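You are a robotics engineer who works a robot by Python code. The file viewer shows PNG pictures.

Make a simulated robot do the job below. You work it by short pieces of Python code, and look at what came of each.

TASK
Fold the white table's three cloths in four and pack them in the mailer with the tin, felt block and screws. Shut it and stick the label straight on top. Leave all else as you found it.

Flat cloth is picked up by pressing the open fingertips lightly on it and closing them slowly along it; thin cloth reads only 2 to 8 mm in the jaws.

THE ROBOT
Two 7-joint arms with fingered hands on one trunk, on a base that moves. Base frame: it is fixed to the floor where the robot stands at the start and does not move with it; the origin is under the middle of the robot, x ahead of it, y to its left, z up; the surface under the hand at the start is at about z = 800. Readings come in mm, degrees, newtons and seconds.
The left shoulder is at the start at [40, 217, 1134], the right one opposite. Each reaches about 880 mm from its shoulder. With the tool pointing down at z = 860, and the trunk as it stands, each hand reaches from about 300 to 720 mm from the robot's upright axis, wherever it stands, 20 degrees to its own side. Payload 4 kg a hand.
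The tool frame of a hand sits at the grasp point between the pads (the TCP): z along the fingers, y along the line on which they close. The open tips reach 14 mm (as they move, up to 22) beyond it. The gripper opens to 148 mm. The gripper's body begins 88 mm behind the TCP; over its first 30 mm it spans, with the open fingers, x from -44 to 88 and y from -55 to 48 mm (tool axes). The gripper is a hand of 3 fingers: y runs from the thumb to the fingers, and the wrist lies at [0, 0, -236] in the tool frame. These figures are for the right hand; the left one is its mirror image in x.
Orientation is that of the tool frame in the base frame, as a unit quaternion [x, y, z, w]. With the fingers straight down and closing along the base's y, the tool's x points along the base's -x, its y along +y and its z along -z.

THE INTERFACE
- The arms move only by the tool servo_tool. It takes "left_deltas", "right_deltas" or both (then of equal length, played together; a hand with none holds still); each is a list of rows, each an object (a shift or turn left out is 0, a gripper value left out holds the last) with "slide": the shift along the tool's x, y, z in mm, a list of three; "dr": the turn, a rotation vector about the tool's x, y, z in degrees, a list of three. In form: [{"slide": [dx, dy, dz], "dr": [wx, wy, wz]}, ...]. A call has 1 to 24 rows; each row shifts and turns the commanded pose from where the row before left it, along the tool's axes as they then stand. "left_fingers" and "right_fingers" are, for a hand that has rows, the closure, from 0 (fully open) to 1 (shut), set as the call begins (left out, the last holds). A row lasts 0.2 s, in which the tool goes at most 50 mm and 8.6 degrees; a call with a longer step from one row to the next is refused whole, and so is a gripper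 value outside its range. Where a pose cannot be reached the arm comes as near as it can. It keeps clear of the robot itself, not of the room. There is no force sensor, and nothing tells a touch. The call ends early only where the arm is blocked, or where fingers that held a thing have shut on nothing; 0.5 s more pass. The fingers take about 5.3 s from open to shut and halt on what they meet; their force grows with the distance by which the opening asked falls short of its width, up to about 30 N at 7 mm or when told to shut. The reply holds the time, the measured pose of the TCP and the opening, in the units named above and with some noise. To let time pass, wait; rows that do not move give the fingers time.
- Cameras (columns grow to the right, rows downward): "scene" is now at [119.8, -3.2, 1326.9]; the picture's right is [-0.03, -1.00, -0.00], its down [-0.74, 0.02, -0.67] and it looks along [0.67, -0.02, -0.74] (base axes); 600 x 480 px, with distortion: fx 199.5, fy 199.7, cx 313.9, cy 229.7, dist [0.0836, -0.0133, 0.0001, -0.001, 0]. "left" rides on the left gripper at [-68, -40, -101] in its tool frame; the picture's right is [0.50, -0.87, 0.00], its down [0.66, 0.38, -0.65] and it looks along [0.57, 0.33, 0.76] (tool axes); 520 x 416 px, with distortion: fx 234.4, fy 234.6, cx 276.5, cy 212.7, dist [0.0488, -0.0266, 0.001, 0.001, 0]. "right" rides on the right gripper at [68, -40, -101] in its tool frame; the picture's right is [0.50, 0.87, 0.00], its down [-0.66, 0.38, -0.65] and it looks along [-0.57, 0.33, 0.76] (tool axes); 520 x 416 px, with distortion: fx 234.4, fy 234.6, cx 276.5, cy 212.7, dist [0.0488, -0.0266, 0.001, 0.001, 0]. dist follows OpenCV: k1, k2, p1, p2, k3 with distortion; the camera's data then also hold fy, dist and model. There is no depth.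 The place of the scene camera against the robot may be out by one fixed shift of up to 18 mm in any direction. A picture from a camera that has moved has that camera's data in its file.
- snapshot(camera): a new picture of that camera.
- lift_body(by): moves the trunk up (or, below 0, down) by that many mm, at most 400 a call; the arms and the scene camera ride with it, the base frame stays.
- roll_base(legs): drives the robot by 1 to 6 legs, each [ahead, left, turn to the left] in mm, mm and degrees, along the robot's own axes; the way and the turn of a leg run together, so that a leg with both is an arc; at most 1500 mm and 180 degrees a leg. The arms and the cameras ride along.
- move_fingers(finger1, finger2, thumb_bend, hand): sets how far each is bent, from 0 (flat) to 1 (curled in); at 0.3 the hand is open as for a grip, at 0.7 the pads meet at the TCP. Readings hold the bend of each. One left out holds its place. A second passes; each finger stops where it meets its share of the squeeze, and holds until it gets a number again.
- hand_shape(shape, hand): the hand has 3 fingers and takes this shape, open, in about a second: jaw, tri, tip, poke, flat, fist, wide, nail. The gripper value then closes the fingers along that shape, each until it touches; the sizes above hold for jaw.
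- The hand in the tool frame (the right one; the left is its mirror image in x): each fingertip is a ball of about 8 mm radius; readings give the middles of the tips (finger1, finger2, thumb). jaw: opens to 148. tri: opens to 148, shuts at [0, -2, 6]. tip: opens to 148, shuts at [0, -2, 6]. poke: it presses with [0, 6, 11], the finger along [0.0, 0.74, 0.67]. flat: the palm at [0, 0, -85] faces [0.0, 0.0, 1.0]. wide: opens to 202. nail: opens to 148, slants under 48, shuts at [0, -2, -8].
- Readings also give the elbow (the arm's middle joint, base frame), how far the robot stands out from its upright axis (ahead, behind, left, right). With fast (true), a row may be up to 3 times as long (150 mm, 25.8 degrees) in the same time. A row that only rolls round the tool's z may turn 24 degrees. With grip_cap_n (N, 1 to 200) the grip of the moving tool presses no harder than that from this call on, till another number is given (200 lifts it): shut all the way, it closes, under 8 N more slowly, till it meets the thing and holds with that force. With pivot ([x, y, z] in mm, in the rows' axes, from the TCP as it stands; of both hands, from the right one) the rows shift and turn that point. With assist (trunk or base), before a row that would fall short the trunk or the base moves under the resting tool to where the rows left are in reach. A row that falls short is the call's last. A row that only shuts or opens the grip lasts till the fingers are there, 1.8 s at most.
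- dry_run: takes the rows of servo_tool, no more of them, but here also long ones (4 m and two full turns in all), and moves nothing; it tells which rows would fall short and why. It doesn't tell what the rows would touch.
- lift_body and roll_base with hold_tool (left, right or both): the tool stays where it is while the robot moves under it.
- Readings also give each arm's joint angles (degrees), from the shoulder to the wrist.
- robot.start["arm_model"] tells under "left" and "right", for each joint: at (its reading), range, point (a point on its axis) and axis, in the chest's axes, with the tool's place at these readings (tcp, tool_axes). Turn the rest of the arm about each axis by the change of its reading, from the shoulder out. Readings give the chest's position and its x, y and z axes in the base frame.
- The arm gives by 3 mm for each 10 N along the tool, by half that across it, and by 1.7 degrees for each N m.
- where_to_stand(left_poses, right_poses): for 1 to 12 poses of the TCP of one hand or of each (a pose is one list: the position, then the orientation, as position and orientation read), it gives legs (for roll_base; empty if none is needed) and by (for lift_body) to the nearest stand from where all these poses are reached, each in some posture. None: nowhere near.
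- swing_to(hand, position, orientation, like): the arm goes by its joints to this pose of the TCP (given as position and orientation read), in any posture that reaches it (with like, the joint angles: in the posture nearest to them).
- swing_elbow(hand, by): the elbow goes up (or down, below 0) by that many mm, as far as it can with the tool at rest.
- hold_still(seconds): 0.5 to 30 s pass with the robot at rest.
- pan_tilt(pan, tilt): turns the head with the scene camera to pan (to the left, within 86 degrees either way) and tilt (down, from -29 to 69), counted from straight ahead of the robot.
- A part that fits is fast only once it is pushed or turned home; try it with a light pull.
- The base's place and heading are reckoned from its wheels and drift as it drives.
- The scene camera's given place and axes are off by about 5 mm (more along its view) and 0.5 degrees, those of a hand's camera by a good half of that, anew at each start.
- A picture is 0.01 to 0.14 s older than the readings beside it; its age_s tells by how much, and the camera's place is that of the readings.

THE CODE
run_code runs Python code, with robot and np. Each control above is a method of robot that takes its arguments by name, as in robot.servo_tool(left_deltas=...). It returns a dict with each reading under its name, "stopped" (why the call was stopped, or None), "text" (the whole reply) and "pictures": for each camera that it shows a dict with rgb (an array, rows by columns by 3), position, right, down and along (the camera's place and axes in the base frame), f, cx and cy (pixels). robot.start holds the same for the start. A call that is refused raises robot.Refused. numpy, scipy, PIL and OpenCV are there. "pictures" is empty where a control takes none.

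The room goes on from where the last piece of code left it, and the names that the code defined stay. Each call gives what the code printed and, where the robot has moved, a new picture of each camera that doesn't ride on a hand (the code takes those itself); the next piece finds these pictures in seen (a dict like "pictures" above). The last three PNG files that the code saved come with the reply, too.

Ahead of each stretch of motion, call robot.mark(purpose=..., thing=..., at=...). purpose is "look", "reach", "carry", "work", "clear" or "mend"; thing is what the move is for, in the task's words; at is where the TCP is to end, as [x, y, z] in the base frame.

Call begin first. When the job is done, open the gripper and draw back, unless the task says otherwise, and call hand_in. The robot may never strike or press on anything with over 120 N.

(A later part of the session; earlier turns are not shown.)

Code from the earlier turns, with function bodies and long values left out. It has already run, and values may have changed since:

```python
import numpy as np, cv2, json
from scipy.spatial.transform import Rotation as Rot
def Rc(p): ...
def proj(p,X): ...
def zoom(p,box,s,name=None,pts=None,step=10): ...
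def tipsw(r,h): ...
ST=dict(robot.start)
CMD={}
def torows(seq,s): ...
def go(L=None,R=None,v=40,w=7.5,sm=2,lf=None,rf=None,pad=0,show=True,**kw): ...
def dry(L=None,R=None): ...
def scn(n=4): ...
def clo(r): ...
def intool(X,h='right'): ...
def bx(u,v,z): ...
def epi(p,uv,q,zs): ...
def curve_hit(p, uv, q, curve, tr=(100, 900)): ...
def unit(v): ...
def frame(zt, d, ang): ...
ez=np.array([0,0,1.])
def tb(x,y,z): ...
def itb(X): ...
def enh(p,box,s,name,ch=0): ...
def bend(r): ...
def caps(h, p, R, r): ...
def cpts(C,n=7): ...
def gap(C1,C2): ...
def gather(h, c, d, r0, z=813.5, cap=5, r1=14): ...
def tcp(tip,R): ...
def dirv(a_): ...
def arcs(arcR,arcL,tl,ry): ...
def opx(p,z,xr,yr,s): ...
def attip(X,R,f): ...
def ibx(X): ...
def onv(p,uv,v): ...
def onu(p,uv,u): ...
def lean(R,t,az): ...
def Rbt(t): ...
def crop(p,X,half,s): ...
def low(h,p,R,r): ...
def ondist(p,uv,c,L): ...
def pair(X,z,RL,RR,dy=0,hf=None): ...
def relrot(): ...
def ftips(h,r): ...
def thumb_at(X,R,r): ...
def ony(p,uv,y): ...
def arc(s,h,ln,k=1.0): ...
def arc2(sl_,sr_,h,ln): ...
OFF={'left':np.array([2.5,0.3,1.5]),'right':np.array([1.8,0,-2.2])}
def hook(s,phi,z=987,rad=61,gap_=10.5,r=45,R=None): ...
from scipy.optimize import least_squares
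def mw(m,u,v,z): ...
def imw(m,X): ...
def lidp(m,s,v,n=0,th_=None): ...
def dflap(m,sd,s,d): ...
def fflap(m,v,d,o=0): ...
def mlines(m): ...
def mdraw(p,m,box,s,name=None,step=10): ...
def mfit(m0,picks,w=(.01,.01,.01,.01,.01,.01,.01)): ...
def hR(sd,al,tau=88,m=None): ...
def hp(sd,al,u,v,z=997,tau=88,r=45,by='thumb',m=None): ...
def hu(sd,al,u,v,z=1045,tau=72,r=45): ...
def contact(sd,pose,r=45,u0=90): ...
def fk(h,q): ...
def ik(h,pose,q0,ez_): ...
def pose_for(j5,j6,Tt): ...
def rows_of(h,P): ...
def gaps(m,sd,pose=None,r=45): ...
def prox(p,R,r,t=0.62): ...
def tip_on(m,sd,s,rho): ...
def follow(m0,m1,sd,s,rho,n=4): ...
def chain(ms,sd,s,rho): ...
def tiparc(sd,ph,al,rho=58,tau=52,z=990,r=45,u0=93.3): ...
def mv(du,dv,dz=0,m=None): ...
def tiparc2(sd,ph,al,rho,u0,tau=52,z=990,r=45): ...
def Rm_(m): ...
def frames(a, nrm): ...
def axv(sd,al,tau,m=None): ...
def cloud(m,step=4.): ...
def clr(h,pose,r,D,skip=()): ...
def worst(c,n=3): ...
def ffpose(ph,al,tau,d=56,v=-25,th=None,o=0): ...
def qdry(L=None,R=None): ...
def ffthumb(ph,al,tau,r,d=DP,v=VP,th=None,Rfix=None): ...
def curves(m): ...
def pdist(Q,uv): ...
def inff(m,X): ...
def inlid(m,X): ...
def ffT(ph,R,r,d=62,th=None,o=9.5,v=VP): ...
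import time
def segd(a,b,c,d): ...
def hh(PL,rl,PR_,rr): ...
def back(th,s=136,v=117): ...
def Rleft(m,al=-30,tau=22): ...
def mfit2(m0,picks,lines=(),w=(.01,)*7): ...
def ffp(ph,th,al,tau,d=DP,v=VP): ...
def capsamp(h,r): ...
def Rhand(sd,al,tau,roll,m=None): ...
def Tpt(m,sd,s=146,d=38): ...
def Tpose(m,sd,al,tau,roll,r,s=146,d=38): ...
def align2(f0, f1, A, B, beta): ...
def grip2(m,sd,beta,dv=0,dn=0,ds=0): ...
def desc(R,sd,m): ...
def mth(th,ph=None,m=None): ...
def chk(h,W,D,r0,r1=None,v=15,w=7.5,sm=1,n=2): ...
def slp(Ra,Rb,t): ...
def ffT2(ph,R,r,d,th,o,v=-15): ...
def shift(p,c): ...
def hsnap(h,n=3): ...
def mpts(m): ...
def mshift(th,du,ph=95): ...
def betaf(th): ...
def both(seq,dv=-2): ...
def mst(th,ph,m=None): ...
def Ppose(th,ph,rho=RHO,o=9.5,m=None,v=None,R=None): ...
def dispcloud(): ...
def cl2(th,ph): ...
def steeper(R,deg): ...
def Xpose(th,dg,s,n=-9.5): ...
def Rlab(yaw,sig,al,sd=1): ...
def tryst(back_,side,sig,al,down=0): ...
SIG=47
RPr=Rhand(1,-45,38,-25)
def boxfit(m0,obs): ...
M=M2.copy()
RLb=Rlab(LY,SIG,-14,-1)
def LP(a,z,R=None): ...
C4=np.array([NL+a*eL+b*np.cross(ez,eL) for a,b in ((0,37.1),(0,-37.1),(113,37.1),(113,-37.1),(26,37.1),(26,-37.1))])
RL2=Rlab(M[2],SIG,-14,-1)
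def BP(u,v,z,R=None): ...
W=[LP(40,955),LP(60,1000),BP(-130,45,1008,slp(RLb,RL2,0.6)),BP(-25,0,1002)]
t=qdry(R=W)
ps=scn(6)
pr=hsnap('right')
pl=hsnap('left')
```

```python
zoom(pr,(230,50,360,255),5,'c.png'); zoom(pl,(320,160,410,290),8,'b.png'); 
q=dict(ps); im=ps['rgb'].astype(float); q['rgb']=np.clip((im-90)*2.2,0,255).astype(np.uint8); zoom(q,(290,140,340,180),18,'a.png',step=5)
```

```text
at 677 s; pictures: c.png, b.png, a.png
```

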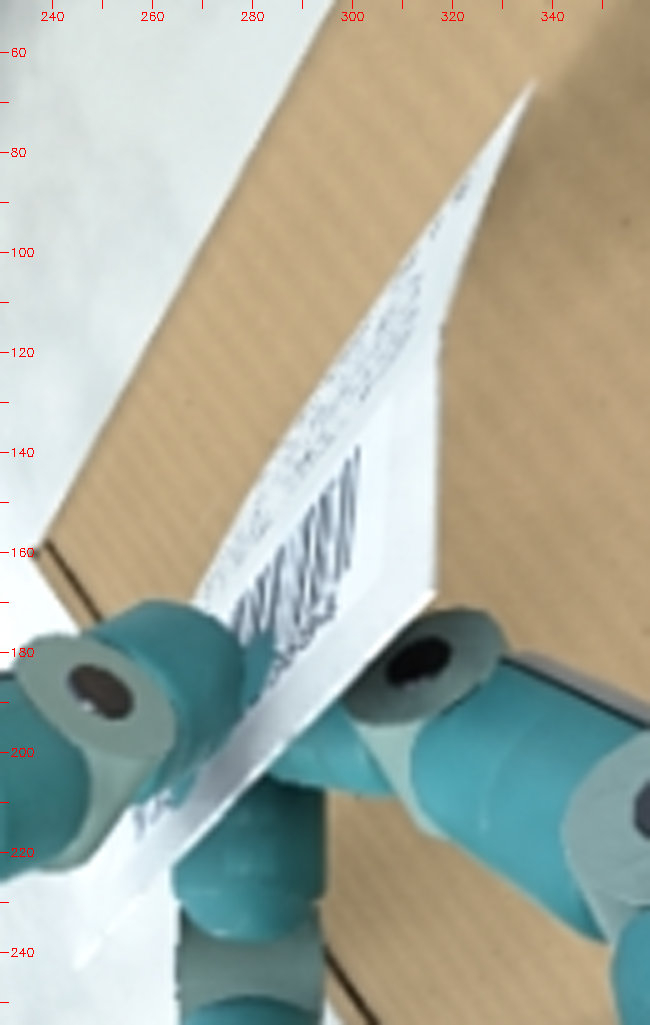

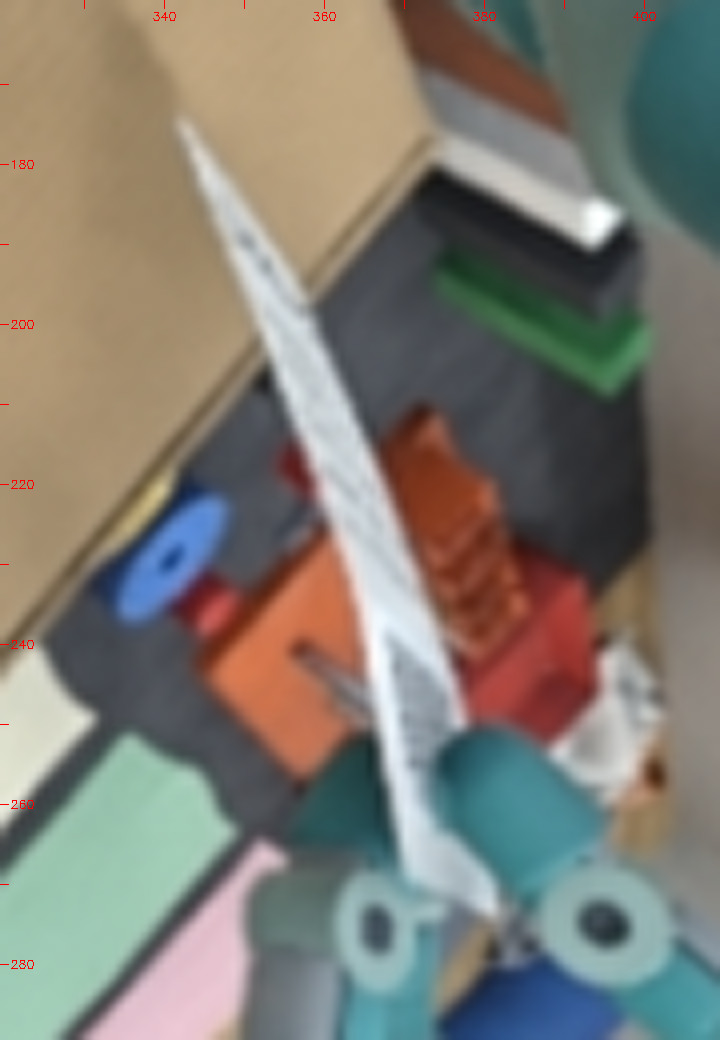

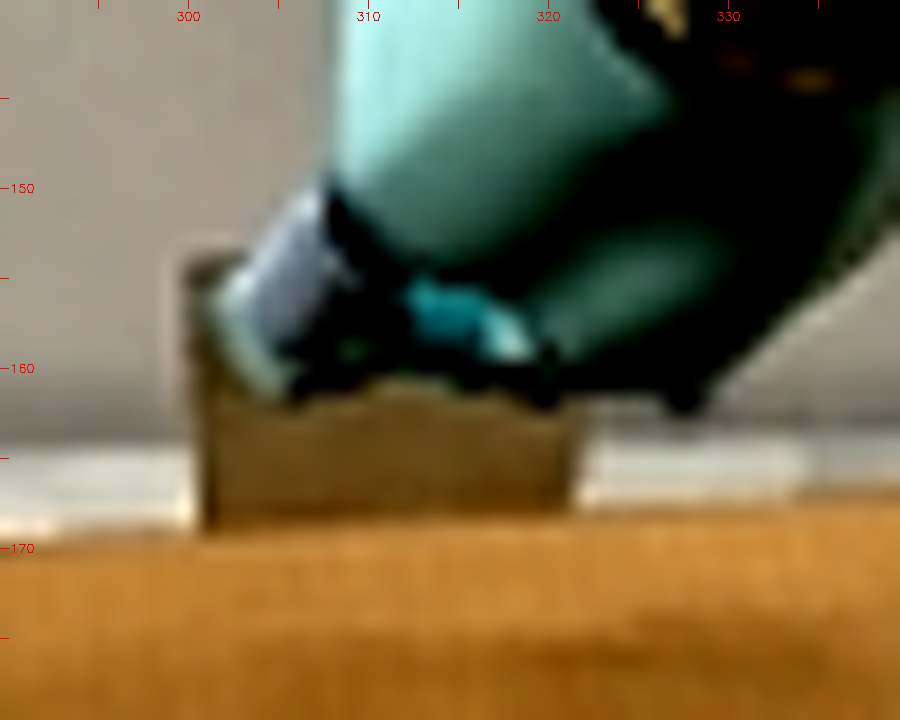

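```python
import inspect
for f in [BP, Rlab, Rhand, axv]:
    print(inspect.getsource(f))
pr=hsnap('right',4); pl=hsnap('left',4); ps=scn(4)
zoom(pr,(0,0,520,416),2,'a.png',step=20)
zoom(pl,(0,0,520,416),2,'b.png',step=20)
zoom(ps,(220,110,400,260),6,'c.png')
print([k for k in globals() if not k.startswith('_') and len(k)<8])
```

```text
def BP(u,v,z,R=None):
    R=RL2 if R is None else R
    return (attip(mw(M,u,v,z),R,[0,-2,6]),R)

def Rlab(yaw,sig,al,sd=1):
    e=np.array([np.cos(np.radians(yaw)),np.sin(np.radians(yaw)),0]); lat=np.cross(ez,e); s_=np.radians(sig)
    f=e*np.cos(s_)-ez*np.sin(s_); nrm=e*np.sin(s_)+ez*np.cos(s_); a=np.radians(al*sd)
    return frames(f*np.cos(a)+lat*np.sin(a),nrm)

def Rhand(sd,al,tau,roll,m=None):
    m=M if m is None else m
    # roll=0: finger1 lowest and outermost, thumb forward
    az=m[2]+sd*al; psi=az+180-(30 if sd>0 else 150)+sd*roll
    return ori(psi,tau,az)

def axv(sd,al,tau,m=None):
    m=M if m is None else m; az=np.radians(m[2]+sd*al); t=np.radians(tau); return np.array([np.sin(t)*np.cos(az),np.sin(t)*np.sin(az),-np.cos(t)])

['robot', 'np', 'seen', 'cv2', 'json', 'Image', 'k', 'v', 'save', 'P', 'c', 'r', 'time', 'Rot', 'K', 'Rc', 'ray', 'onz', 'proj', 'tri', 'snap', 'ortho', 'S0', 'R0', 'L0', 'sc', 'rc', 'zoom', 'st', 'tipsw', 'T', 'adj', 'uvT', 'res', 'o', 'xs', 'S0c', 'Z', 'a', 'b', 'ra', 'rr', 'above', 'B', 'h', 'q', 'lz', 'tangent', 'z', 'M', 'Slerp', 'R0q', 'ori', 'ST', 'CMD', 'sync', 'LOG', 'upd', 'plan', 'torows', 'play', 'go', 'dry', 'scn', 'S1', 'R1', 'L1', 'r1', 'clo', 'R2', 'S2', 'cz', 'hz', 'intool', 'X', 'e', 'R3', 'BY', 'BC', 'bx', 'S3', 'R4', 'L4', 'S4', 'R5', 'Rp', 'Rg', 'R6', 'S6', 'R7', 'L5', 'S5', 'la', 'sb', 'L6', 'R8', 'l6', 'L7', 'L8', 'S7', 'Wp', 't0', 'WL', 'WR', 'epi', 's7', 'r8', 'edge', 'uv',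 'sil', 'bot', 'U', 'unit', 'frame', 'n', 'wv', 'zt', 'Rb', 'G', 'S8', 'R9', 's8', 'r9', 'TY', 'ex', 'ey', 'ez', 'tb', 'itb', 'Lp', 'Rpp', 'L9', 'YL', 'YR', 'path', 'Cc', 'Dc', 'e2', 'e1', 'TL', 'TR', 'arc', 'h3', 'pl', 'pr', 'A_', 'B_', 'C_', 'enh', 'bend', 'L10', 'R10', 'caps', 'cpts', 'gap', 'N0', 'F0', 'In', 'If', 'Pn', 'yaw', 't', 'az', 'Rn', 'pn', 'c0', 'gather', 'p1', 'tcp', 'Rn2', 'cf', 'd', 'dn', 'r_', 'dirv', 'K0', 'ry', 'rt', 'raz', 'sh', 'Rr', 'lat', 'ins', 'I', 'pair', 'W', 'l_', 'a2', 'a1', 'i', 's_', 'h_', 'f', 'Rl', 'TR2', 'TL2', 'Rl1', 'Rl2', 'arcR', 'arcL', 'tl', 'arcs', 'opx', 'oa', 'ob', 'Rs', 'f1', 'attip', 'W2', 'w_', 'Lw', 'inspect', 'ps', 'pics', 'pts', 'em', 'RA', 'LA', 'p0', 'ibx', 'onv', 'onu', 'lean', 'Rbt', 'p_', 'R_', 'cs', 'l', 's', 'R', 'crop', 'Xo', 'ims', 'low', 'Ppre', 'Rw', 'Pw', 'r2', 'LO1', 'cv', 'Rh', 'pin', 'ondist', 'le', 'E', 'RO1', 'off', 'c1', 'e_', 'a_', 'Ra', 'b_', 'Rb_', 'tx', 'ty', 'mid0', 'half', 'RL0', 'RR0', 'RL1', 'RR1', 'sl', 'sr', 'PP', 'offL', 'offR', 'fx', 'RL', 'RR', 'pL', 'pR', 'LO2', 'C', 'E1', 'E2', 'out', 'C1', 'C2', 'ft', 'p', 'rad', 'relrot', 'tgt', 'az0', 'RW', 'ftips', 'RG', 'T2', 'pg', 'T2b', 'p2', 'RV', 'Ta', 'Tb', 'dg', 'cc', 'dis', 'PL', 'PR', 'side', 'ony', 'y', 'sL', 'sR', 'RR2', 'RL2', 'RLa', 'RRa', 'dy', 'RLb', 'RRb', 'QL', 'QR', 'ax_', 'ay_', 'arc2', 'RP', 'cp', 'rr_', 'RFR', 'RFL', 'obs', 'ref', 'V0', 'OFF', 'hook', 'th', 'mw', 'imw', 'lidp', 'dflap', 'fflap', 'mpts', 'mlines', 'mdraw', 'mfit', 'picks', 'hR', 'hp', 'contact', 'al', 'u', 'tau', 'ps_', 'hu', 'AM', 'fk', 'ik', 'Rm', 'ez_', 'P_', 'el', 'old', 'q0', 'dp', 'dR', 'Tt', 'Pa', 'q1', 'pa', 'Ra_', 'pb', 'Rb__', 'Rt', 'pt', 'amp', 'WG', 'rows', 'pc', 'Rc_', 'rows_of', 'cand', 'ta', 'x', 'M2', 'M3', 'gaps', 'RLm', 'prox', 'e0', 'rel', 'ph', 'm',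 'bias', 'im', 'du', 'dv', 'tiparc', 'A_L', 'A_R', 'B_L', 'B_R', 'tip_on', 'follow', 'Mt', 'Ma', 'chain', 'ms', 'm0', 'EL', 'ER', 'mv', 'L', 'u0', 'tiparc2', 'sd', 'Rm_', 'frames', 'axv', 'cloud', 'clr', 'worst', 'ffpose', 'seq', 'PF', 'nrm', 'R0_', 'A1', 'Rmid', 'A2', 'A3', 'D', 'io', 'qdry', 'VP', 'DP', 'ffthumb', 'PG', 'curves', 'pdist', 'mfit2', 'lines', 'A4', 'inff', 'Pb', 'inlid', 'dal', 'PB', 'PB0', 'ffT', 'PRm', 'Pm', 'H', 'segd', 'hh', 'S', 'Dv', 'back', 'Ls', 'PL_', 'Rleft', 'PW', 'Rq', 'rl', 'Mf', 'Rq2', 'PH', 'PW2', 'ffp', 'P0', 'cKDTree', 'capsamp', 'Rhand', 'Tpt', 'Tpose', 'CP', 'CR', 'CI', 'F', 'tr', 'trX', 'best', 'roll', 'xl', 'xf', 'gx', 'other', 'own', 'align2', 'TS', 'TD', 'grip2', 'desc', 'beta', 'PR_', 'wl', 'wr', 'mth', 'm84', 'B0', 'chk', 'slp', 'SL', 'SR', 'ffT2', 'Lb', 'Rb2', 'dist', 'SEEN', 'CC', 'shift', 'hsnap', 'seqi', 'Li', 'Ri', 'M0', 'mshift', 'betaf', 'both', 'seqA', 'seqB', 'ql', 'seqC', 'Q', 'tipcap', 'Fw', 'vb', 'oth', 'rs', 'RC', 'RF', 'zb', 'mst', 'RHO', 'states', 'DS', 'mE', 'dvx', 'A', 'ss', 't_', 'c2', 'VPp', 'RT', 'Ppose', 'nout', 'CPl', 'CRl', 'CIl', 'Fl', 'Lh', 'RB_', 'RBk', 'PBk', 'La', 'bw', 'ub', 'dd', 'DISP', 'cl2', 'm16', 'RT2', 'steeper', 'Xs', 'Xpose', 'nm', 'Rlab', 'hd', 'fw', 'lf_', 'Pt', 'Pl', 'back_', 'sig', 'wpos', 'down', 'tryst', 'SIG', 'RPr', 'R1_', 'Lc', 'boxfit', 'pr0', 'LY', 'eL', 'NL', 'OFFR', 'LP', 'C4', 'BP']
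at 677 s; pictures: a.png, b.png, c.png
```

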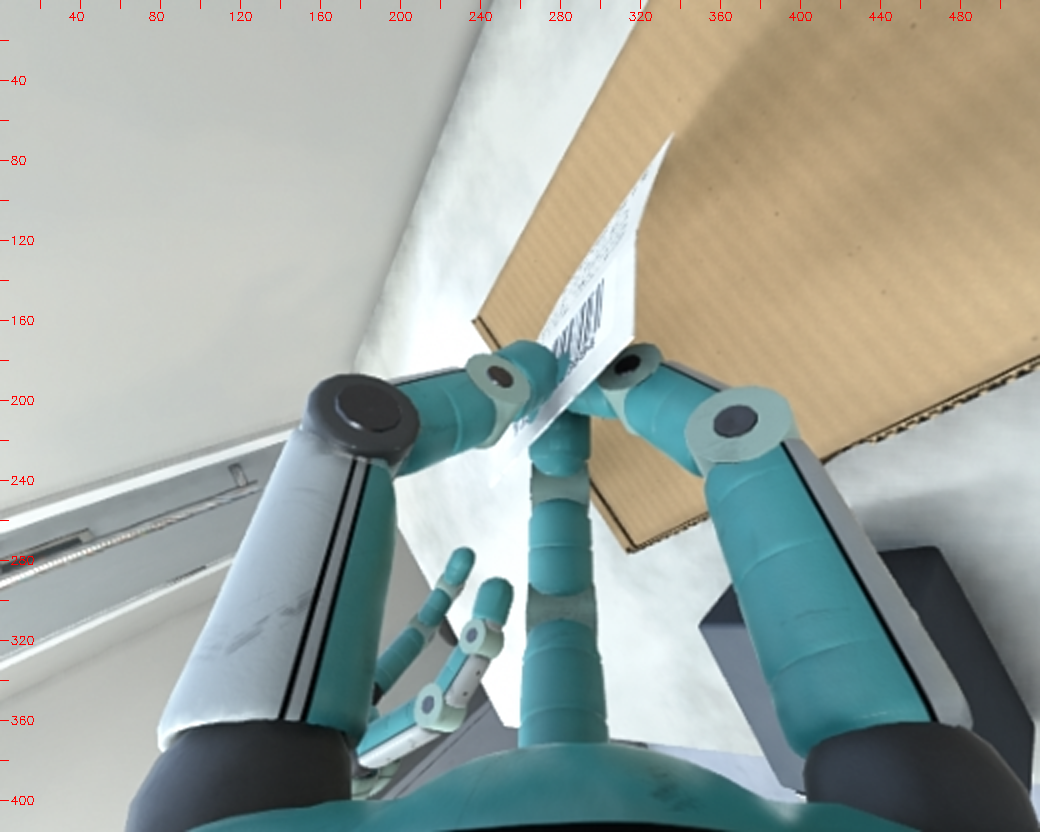

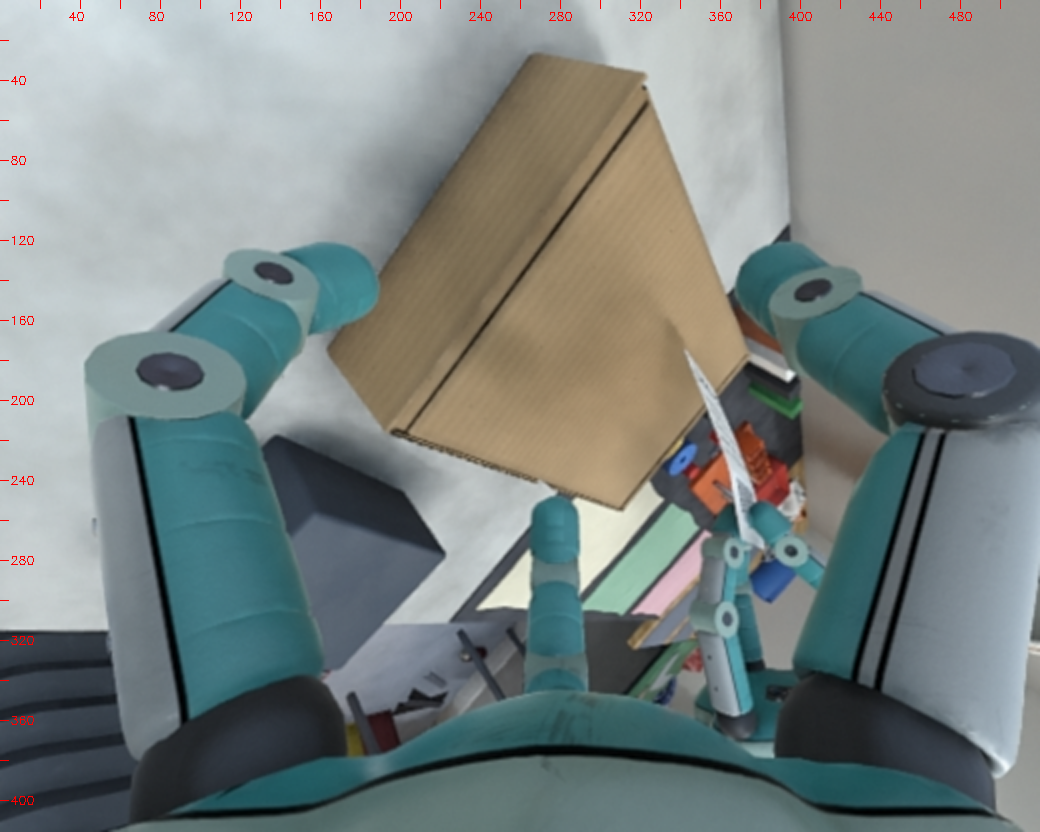

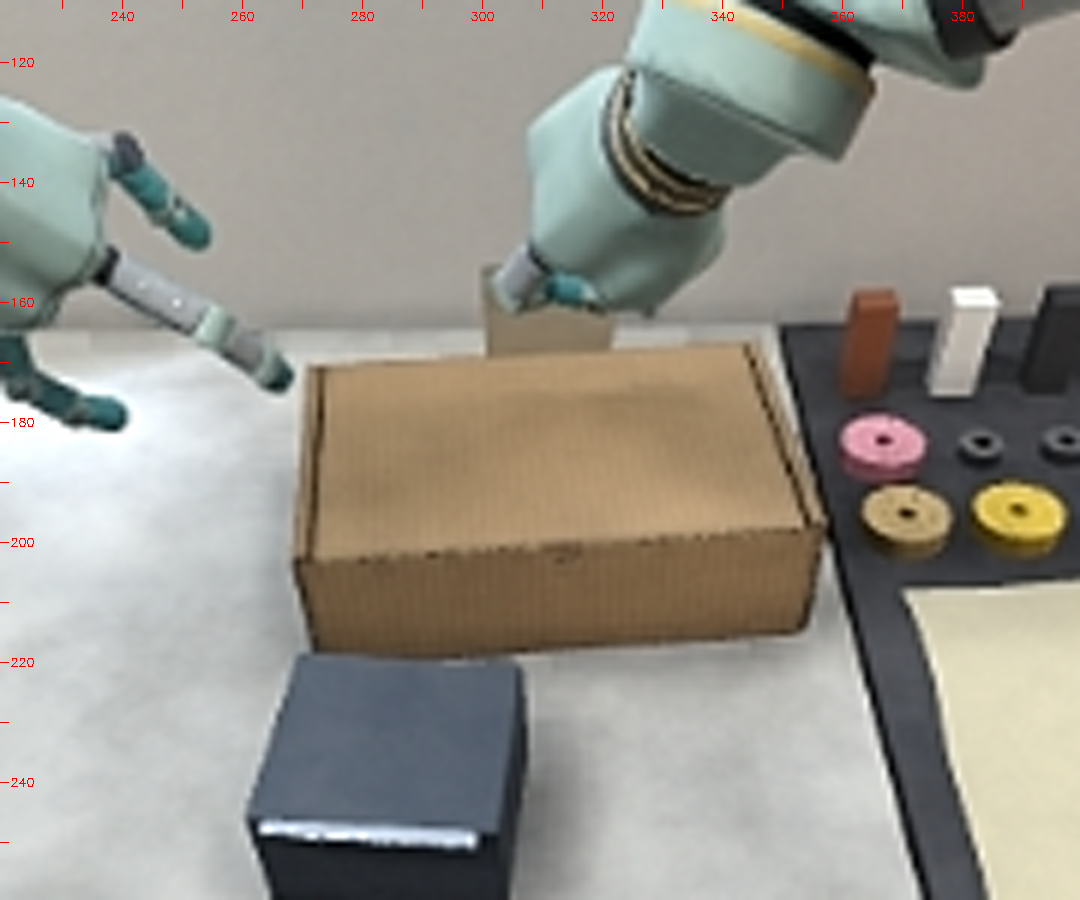

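```python
def stretch(p,lo,hi):
    q=dict(p); q['rgb']=np.clip((np.asarray(p['rgb']).astype(float)-lo)/(hi-lo)*255,0,255); return q
zoom(stretch(pr,120,255),(225,50,365,260),5,'a.png')
zoom(pl,(320,145,400,290),7,'b.png')
zoom(stretch(ps,80,210),(285,140,340,185),18,'c.png',step=5)
```

```text
at 677 s; pictures: a.png, b.png, c.png
```

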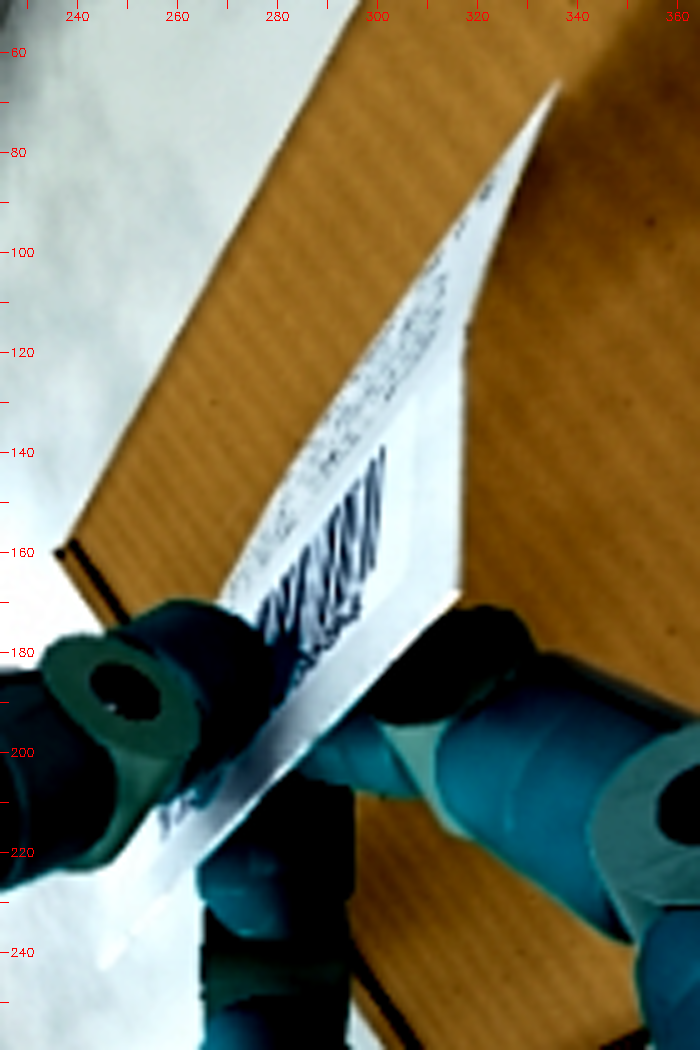

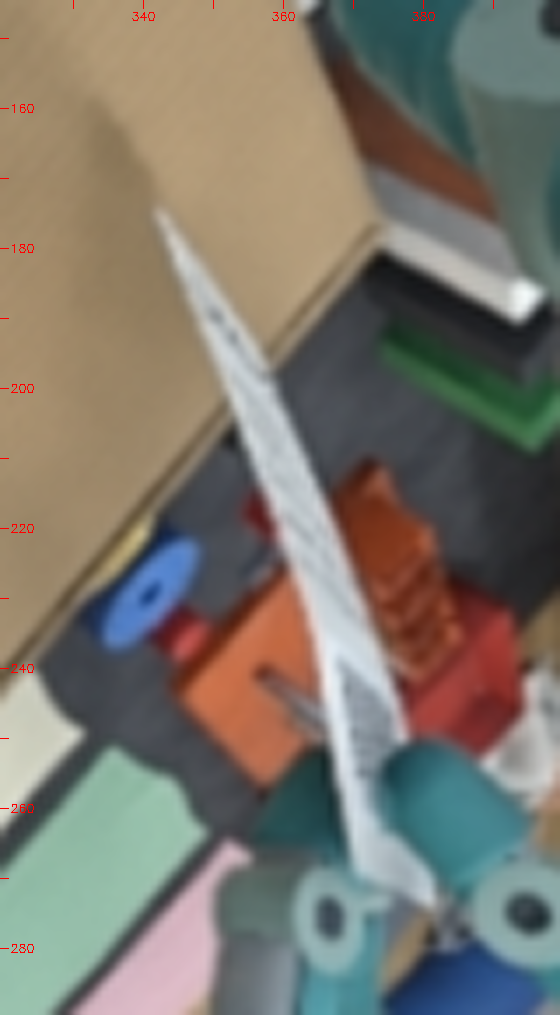

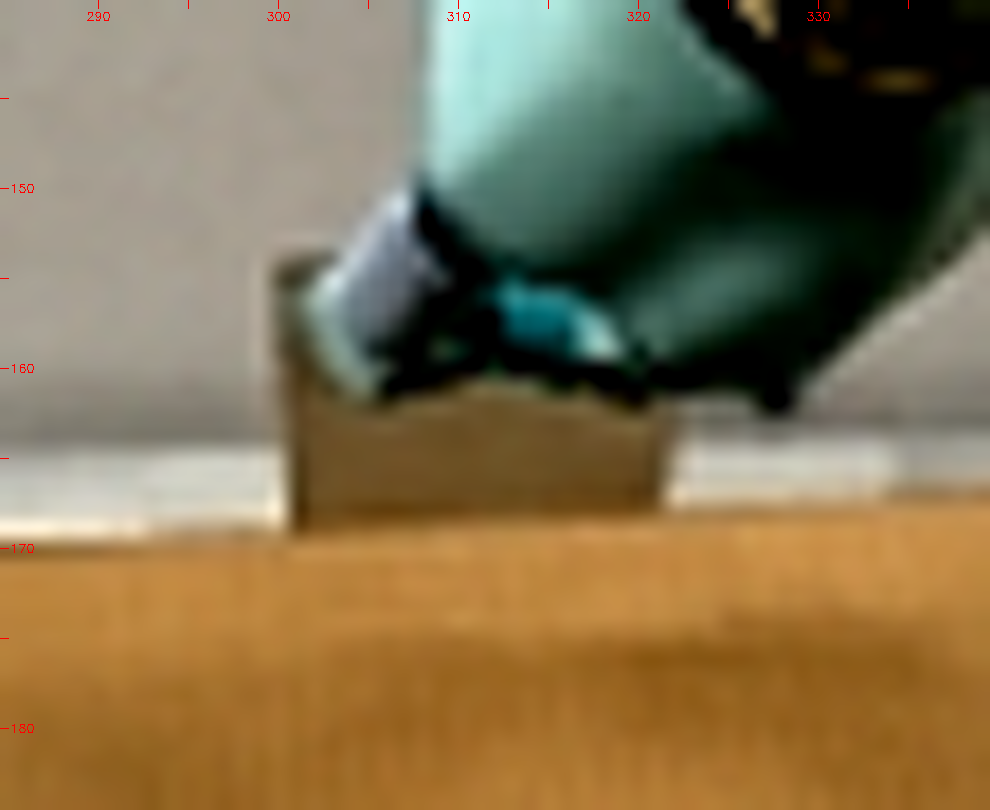

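```python
LW,LLn=74.3,113.0
def labpts(x,W=LW,Ln=LLn):
    # x: near-edge centre (3), yaw, pitch(down), roll, hinge s, bend1, bend2
    R=Rot.from_euler('ZYX',x[3:6],degrees=True); o=np.array(x[:3]); s1=x[6]
    rows=[o]; d=R.apply([1,0,0]); lat=R.apply([0,1,0])
    rows.append(rows[-1]+d*s1); d=Rot.from_rotvec(lat*np.radians(x[7])).apply(d)
    rows.append(rows[-1]+d*(Ln-s1)/2); d=Rot.from_rotvec(lat*np.radians(x[8])).apply(d)
    rows.append(rows[-1]+d*(Ln-s1)/2)
    rows=np.array(rows); return rows+lat*W/2, rows-lat*W/2
def pline(p,P3,uv):
    q=proj(p,np.vstack([P3[i]+(P3[i+1]-P3[i])*t for i in range(len(P3)-1) for t in np.linspace(0,1,15)]))
    uv=np.array(uv); best=1e9
    for a,b in zip(q[:-1],q[1:]):
        e=b-a; n2=e@e
        if n2<1e-9: continue
        t=np.clip((uv-a)@e/n2,0,1); d=np.linalg.norm(a+t*e-uv)
        if d<abs(best): best=d*np.sign(e[0]*(uv-a)[1]-e[1]*(uv-a)[0])
    return best
def resl(x):
    Lf,Rt_=labpts(x); pl_=shift(pl,np.zeros(3)) if False else pl
    r=[proj(pr,Rt_[3])[0]-[336.7,65.5],proj(pr,Rt_[1])[0]-[318,115],proj(pr,Rt_[0])[0]-[316.7,168],proj(pr,Lf[0])[0]-[244.5,243.5]]
    dl=x[9:11]; ds=x[11:13]
    r+=[proj(pl,Lf[3])[0]+dl-[342,174],proj(pl,Rt_[3])[0]+dl-[358.5,198],proj(pl,Lf[0])[0]+dl-[370.5,269.5],proj(pl,Rt_[0])[0]+dl-[381.5,274],(proj(pl,Lf[1])[0]+dl-[366,239])*0.5]
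    r+=[(proj(ps,Lf[0])[0]+ds-[299.7,153.7])*2,[2*pline(ps,Lf,np.array([300.6,168])-ds),2*pline(ps,Rt_,np.array([321.6,167])-ds)]]
    r+=[[pline(pr,np.array([Rt_[3],Lf[3]]),(300,114.5))]]
    r+=[dl/1.5,ds/1.0,[(x[6]-37.7)/5,x[8]/10]]
    return np.concatenate([np.ravel(a) for a in r])
x0=np.r_[712,-360,1012,0,47,0,37,8,0,0,0,0,0]
s=least_squares(resl,x0,loss='soft_l1'); XL=s.x
print(s.x.round(1)); print(s.fun.round(1))
Lf,Rt_=labpts(XL); print(imw(M,Lf).round(1)); print(imw(M,Rt_).round(1))
J=s.jac; print(np.sqrt(np.diag(np.linalg.inv(J.T@J))).round(2))
a=mdraw(pr,M,(0,0,520,416),2,'a.png',step=20); b=mdraw(pl,M,(140,10,400,290),4,'b.png'); c=mdraw(ps,M,(250,140,370,230),9,'c.png')
```

```text
[ 712.  -358.9 1015.     0.4   46.3   -0.2   36.7   11.4   -0.6   -0.4   -0.3    0.3   -0.1]
[-0.2 -0.8 -0.3  0.4  0.   0.1  0.2 -0.6  1.   0.5 -1.5 -2.6  0.5  0.6  0.   0.7 -0.3 -2.4  0.7  0.2 -0.2 -0.6  1.5 -0.2 -0.2  0.3 -0.1 -0.2 -0.1]
[[ -36.2   37.1 1014.9]
 [ -10.9   37.2  988.4]
 [   9.5   37.3  956.2]
 [  30.3   37.4  924.1]]
[[ -35.6  -37.2 1015.1]
 [ -10.3  -37.1  988.6]
 [  10.2  -37.   956.4]
 [  30.9  -36.9  924.3]]
[ 0.5  0.7  0.9  0.5  1.1  0.6  1.3  5.2 10.   0.8  1.   0.4  0.5]
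at 677 s; pictures: a.png, b.png, c.png
```

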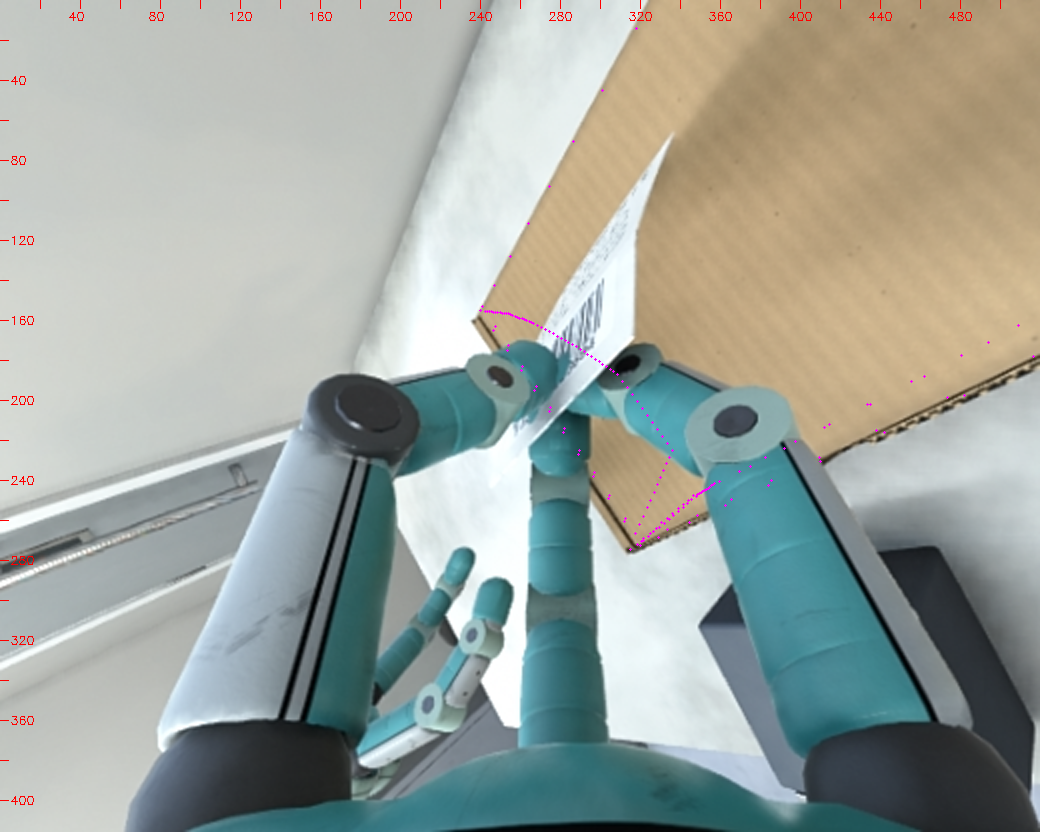

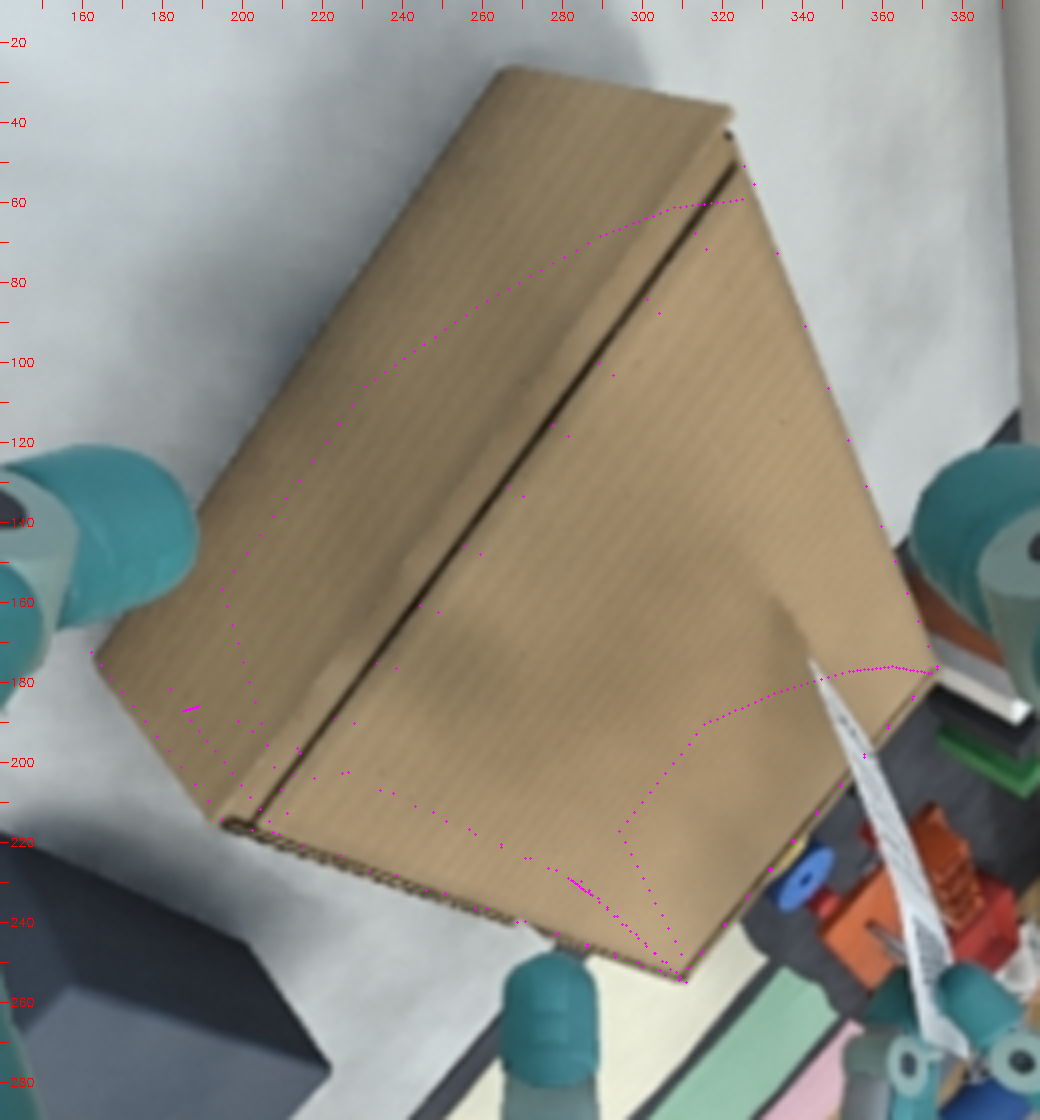

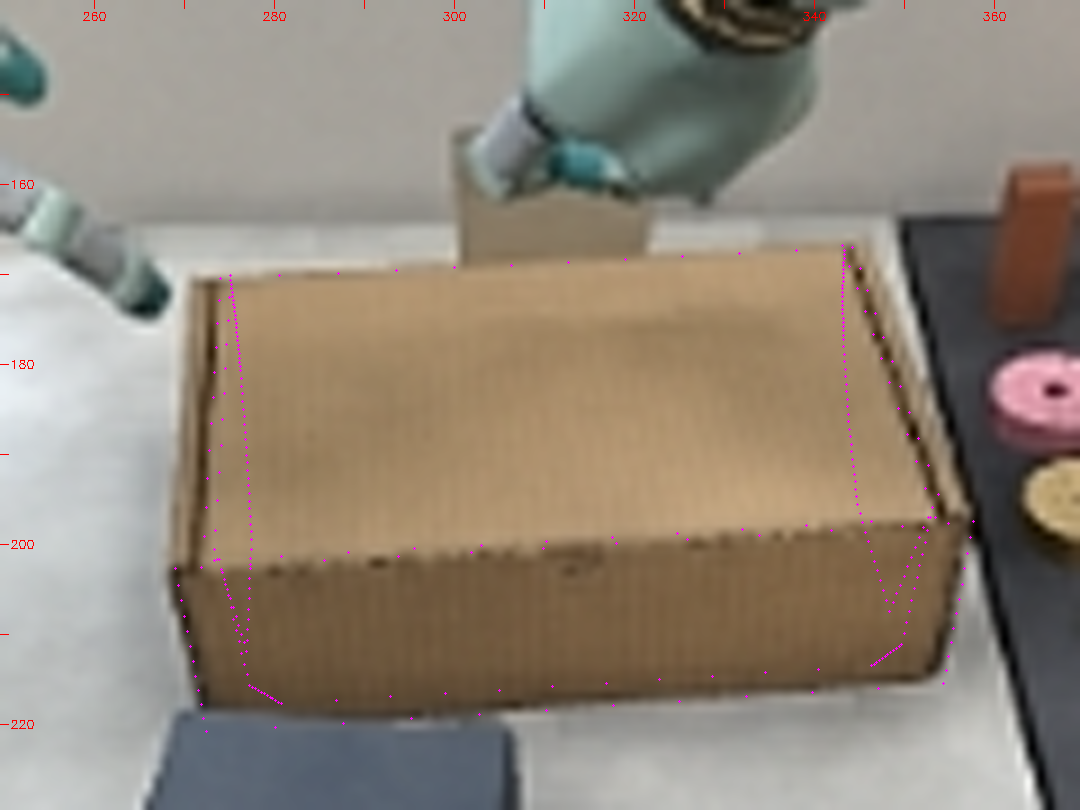

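```python
print(RL2.as_matrix().round(3))
def lowz(h,pose,r):
    A=caps(h,pose[0]-OFF[h],pose[1],r)
    return [(round(float(min(a[2],b[2])-rr),1)) for a,b,rr in A]
for z in (915,910,905):
    for r_ in (8,14,20):
        print(z,r_,lowz('right',BP(-33,0,z),r_))
```

```text
[[ 0.2 -0.7  0.7]
 [-1.  -0.   0.2]
 [-0.2 -0.7 -0.7]]
915 8 [906.8, 901.2, 901.0, 922.1, 909.2, 903.4, 965.6, 931.8, 910.4, 956.4, 979.0, 1018.9, 987.6]
915 14 [906.0, 898.5, 898.0, 922.2, 908.2, 902.3, 968.1, 935.6, 914.5, 956.4, 979.0, 1018.9, 987.6]
915 20 [905.3, 895.8, 895.1, 922.3, 907.1, 901.2, 970.6, 939.4, 918.6, 956.4, 979.0, 1018.9, 987.6]
910 8 [901.8, 896.2, 896.0, 917.1, 904.2, 898.4, 960.6, 926.8, 905.4, 951.4, 974.0, 1013.9, 982.6]
910 14 [901.0, 893.5, 893.0, 917.2, 903.2, 897.3, 963.1, 930.6, 909.5, 951.4, 974.0, 1013.9, 982.6]
910 20 [900.3, 890.8, 890.1, 917.3, 902.1, 896.2, 965.6, 934.4, 913.6, 951.4, 974.0, 1013.9, 982.6]
905 8 [896.8, 891.2, 891.0, 912.1, 899.2, 893.4, 955.6, 921.8, 900.4, 946.4, 969.0, 1008.9, 977.6]
905 14 [896.0, 888.5, 888.0, 912.2, 898.2, 892.3, 958.1, 925.6, 904.5, 946.4, 969.0, 1008.9, 977.6]
905 20 [895.3, 885.8, 885.1, 912.3, 897.1, 891.2, 960.6, 929.4, 908.6, 946.4, 969.0, 1008.9, 977.6]
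at 677 s; pictures: none, as the robot has not moved
```

```python
OFF_old=dict(OFF); OFF={'left':np.zeros(3),'right':np.zeros(3)}
PRend=BP(-33,0,912)
def pairpose(u,v,z,al,tau,r):
    R=frames(axv(1,al,tau),ez); f=ftips('left',r)[:2].mean(0); return (attip(mw(M,u,v,z),R,f),R)
def wr_(P): return np.linalg.norm(P[0]-P[1].apply([0,0,236])-np.array([75,-98,1137]))
print('pair level')
for al in (-35,-45,-55,-65):
  for tau in (38,45):
    for r_ in (15,25,35):
        P=pairpose(38,0,895,al,tau,r_)
        print(al,tau,r_,'low',lowz('left',P,r_)[:6],'hh',hh(P,r_,PRend,14),'reach',wr_(P).round(0))
print('single finger')
for al in (-45,-55):
  for tau in (38,45):
   for roll in (-25,0,25):
    for r_ in (25,40,60):
        R=Rhand(1,al,tau,roll); T_=ftips('left',r_); i=int(np.argmin(R.apply(T_)[:,2])); P=(attip(mw(M,38,0,895),R,T_[i]),R)
        print(al,tau,roll,r_,i,'low',min(lowz('left',P,r_)),'hh',hh(P,r_,PRend,14),'reach',wr_(P).round(0),imw(M,P[0]+R.apply(T_)).round(0).tolist())
print(np.degrees((frames(axv(1,-45,38),ez)*RPr.inv()).magnitude()))
```

```text
pair level
-35 38 15 low [905.3, 891.4, 886.5, 905.3, 891.4, 886.5] hh (-13.2, 0, 8) reach 622.0
-35 38 25 low [908.1, 891.7, 886.5, 908.1, 891.7, 886.5] hh (-12.7, 0, 7) reach 625.0
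-35 38 35 low [910.9, 891.9, 886.5, 910.9, 891.9, 886.5] hh (-13.6, 0, 7) reach 629.0
-35 45 15 low [900.2, 889.4, 886.5, 900.2, 889.4, 886.5] hh (-12.0, 0, 8) reach 602.0
-35 45 25 low [903.1, 889.7, 886.5, 903.1, 889.7, 886.5] hh (-9.9, 0, 8) reach 605.0
-35 45 35 low [906.0, 890.0, 886.5, 906.0, 890.0, 886.5] hh (-8.5, 0, 7) reach 608.0
-45 38 15 low [905.3, 891.4, 886.5, 905.3, 891.4, 886.5] hh (-17.8, 0, 8) reach 632.0
-45 38 25 low [908.1, 891.7, 886.5, 908.1, 891.7, 886.5] hh (-15.7, 0, 8) reach 635.0
-45 38 35 low [910.9, 891.9, 886.5, 910.9, 891.9, 886.5] hh (-13.6, 0, 8) reach 638.0
-45 45 15 low [900.2, 889.4, 886.5, 900.2, 889.4, 886.5] hh (-14.5, 0, 8) reach 614.0
-45 45 25 low [903.1, 889.7, 886.5, 903.1, 889.7, 886.5] hh (-14.6, 0, 8) reach 617.0
-45 45 35 low [906.0, 890.0, 886.5, 906.0, 890.0, 886.5] hh (-12.0, 0, 8) reach 620.0
-55 38 15 low [905.3, 891.4, 886.5, 905.3, 891.4, 886.5] hh (-11.4, 0, 8) reach 647.0
-55 38 25 low [908.1, 891.7, 886.5, 908.1, 891.7, 886.5] hh (-15.3, 0, 8) reach 649.0
-55 38 35 low [910.9, 891.9, 886.5, 910.9, 891.9, 886.5] hh (-16.4, 1, 8) reach 652.0
-55 45 15 low [900.2, 889.4, 886.5, 900.2, 889.4, 886.5] hh (-6.8, 0, 8) reach 632.0
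-55 45 25 low [903.1, 889.7, 886.5, 903.1, 889.7, 886.5] hh (-10.5, 0, 8) reach 634.0
-55 45 35 low [906.0, 890.0, 886.5, 906.0, 890.0, 886.5] hh (-12.4, 0, 8) reach 636.0
-65 38 15 low [905.3, 891.4, 886.5, 905.3, 891.4, 886.5] hh (-1.2, 0, 8) reach 665.0
-65 38 25 low [908.1, 891.7, 886.5, 908.1, 891.7, 886.5] hh (-5.2, 1, 8) reach 667.0
-65 38 35 low [910.9, 891.9, 886.5, 910.9, 891.9, 886.5] hh (-9.9, 1, 8) reach 669.0
-65 45 15 low [900.2, 889.4, 886.5, 900.2, 889.4, 886.5] hh (1.8, 0, 5) reach 654.0
-65 45 25 low [903.1, 889.7, 886.5, 903.1, 889.7, 886.5] hh (-1.7, 1, 8) reach 655.0
-65 45 35 low [906.0, 890.0, 886.5, 906.0, 890.0, 886.5] hh (-6.1, 1, 8) reach 657.0
single finger
-45 38 -25 25 0 low 886.5 hh (-16.9, 0, 6) reach 637.0 [[38.0, -0.0, 895.0], [27.0, -39.0, 910.0], [65.0, -21.0, 922.0]]
-45 38 -25 40 0 low 886.5 hh (-3.7, 0, 6) reach 642.0 [[38.0, -0.0, 895.0], [20.0, -62.0, 919.0], [81.0, -34.0, 937.0]]
-45 38 -25 60 0 low 886.5 hh (-1.2, 9, 6) reach 651.0 [[38.0, -0.0, 895.0], [11.0, -93.0, 932.0], [102.0, -51.0, 959.0]]
-45 38 0 25 0 low 886.5 hh (6.5, 0, 6) reach 643.0 [[38.0, -0.0, 895.0], [44.0, -36.0, 918.0], [74.0, -6.0, 918.0]]
-45 38 0 40 0 low 886.5 hh (9.0, 9, 6) reach 653.0 [[38.0, -0.0, 895.0], [47.0, -58.0, 932.0], [96.0, -9.0, 932.0]]
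-45 38 0 60 0 low 886.5 hh (16.7, 9, 6) reach 666.0 [[38.0, -0.0, 895.0], [51.0, -87.0, 950.0], [125.0, -13.0, 950.0]]
-45 38 25 25 0 low 886.5 hh (12.6, 3, 8) reach 647.0 [[38.0, -0.0, 895.0], [59.0, -27.0, 922.0], [77.0, 11.0, 910.0]]
-45 38 25 40 0 low 886.5 hh (14.5, 3, 8) reach 659.0 [[38.0, -0.0, 895.0], [72.0, -43.0, 937.0], [100.0, 18.0, 919.0]]
-45 38 25 60 0 low 886.5 hh (20.9, 3, 8) reach 675.0 [[38.0, -0.0, 895.0], [89.0, -64.0, 959.0], [131.0, 27.0, 932.0]]
-45 45 -25 25 0 low 884.9 hh (-16.3, 0, 6) reach 617.0 [[38.0, -0.0, 895.0], [25.0, -37.0, 913.0], [62.0, -19.0, 926.0]]
-45 45 -25 40 0 low 886.0 hh (-14.9, 0, 6) reach 621.0 [[38.0, -0.0, 895.0], [18.0, -60.0, 923.0], [77.0, -30.0, 944.0]]
-45 45 -25 60 0 low 886.5 hh (-4.5, 9, 6) reach 628.0 [[38.0, -0.0, 895.0], [8.0, -90.0, 937.0], [96.0, -45.0, 968.0]]
-45 45 0 25 0 low 883.8 hh (-2.4, 0, 6) reach 624.0 [[38.0, -0.0, 895.0], [41.0, -34.0, 922.0], [72.0, -3.0, 922.0]]
-45 45 0 40 0 low 885.0 hh (9.1, 9, 6) reach 632.0 [[38.0, -0.0, 895.0], [44.0, -54.0, 937.0], [92.0, -6.0, 937.0]]
-45 45 0 60 0 low 886.5 hh (14.2, 9, 6) reach 643.0 [[38.0, -0.0, 895.0], [46.0, -82.0, 959.0], [120.0, -8.0, 959.0]]
-45 45 25 25 0 low 884.9 hh (14.8, 3, 8) reach 628.0 [[38.0, -0.0, 895.0], [57.0, -24.0, 926.0], [75.0, 13.0, 913.0]]
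-45 45 25 40 0 low 886.0 hh (15.6, 3, 8) reach 639.0 [[38.0, -0.0, 895.0], [68.0, -39.0, 944.0], [98.0, 20.0, 923.0]]
-45 45 25 60 0 low 886.5 hh (20.5, 3, 8) reach 653.0 [[38.0, -0.0, 895.0], [83.0, -58.0, 968.0], [128.0, 30.0, 937.0]]
-55 38 -25 25 0 low 886.5 hh (-20.0, 0, 7) reach 648.0 [[38.0, -0.0, 895.0], [20.0, -36.0, 910.0], [61.0, -26.0, 922.0]]
-55 38 -25 40 0 low 886.5 hh (-11.5, 0, 6) reach 652.0 [[38.0, -0.0, 895.0], [9.0, -58.0, 919.0], [74.0, -41.0, 937.0]]
-55 38 -25 60 0 low 886.5 hh (2.8, 9, 6) reach 657.0 [[38.0, -0.0, 895.0], [-5.0, -87.0, 932.0], [92.0, -62.0, 959.0]]
-55 38 0 25 0 low 886.5 hh (3.3, 0, 6) reach 656.0 [[38.0, -0.0, 895.0], [37.0, -37.0, 918.0], [73.0, -12.0, 918.0]]
-55 38 0 40 0 low 886.5 hh (15.3, 9, 6) reach 665.0 [[38.0, -0.0, 895.0], [37.0, -59.0, 932.0], [93.0, -19.0, 932.0]]
-55 38 0 60 0 low 886.5 hh (20.6, 9, 6) reach 676.0 [[38.0, -0.0, 895.0], [36.0, -88.0, 950.0], [121.0, -28.0, 950.0]]
-55 38 25 25 0 low 886.5 hh (21.4, 3, 8) reach 662.0 [[38.0, -0.0, 895.0], [54.0, -30.0, 922.0], [78.0, 4.0, 910.0]]
-55 38 25 40 0 low 886.5 hh (22.5, 3, 8) reach 674.0 [[38.0, -0.0, 895.0], [64.0, -48.0, 937.0], [102.0, 7.0, 919.0]]
-55 38 25 60 0 low 886.5 hh (27.2, 3, 8) reach 690.0 [[38.0, -0.0, 895.0], [77.0, -72.0, 959.0], [135.0, 10.0, 932.0]]
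-55 45 -25 25 0 low 884.9 hh (-15.4, 0, 7) reach 631.0 [[38.0, -0.0, 895.0], [19.0, -35.0, 913.0], [59.0, -23.0, 926.0]]
-55 45 -25 40 0 low 886.0 hh (-21.1, 0, 6) reach 634.0 [[38.0, -0.0, 895.0], [8.0, -56.0, 923.0], [71.0, -37.0, 944.0]]
-55 45 -25 60 0 low 886.5 hh (-5.9, 0, 6) reach 637.0 [[38.0, -0.0, 895.0], [-8.0, -83.0, 937.0], [87.0, -55.0, 968.0]]
-55 45 0 25 0 low 883.8 hh (-3.6, 0, 6) reach 640.0 [[38.0, -0.0, 895.0], [35.0, -34.0, 922.0], [71.0, -9.0, 922.0]]
-55 45 0 40 0 low 885.0 hh (7.6, 0, 6) reach 647.0 [[38.0, -0.0, 895.0], [34.0, -55.0, 937.0], [91.0, -15.0, 937.0]]
-55 45 0 60 0 low 886.5 hh (20.2, 9, 6) reach 656.0 [[38.0, -0.0, 895.0], [32.0, -82.0, 959.0], [117.0, -22.0, 959.0]]
-55 45 25 25 0 low 884.9 hh (23.8, 3, 8) reach 646.0 [[38.0, -0.0, 895.0], [52.0, -27.0, 926.0], [77.0, 6.0, 913.0]]
-55 45 25 40 0 low 886.0 hh (23.8, 3, 8) reach 656.0 [[38.0, -0.0, 895.0], [61.0, -43.0, 944.0], [101.0, 10.0, 923.0]]
-55 45 25 60 0 low 886.5 hh (27.5, 3, 8) reach 671.0 [[38.0, -0.0, 895.0], [73.0, -65.0, 968.0], [132.0, 14.0, 937.0]]
34.75265497308729
at 677 s; pictures: none, as the robot has not moved
```

```python
print(imw(M,CMD['right'][0]+CMD['right'][1].apply([0,-2,6])).round(1))
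Wp=[BP(-5,0,985),BP(7,0,967),BP(-10,0,956),BP(-24.5,0,940)]
t=qdry(R=Wp); print(t)
assert 'fall short' not in t
robot.mark(purpose='carry',thing='label',at=[float(a) for a in BP(-33,0,912)[0].round(0)])
r=go(R=Wp,v=[16,10,9,9],sm=1)
pr=hsnap('right',4); pl=hsnap('left',4); ps=scn(4)
zoom(pr,(120,0,480,300),3,'a.png',step=20)
zoom(pl,(190,80,400,290),5,'b.png')
zoom(ps,(250,140,370,230),8,'c.png')
```

```text
[ -25.   -0. 1002.]
every row is in reach
t=679.0 right p=[718.4, -360.4, 943.6] err=[ 0.4 -0.1  0.7] ang=0.5 w=1.4 bend=[0.71, 0.7, 0.69] q=[107.3, 13.8, -124.4, 84.7, -127.7, 39.9, 76.0] el=[394.0, -615.0, 1229.0]
at 679 s; pictures: scene, a.png, b.png, c.png
```

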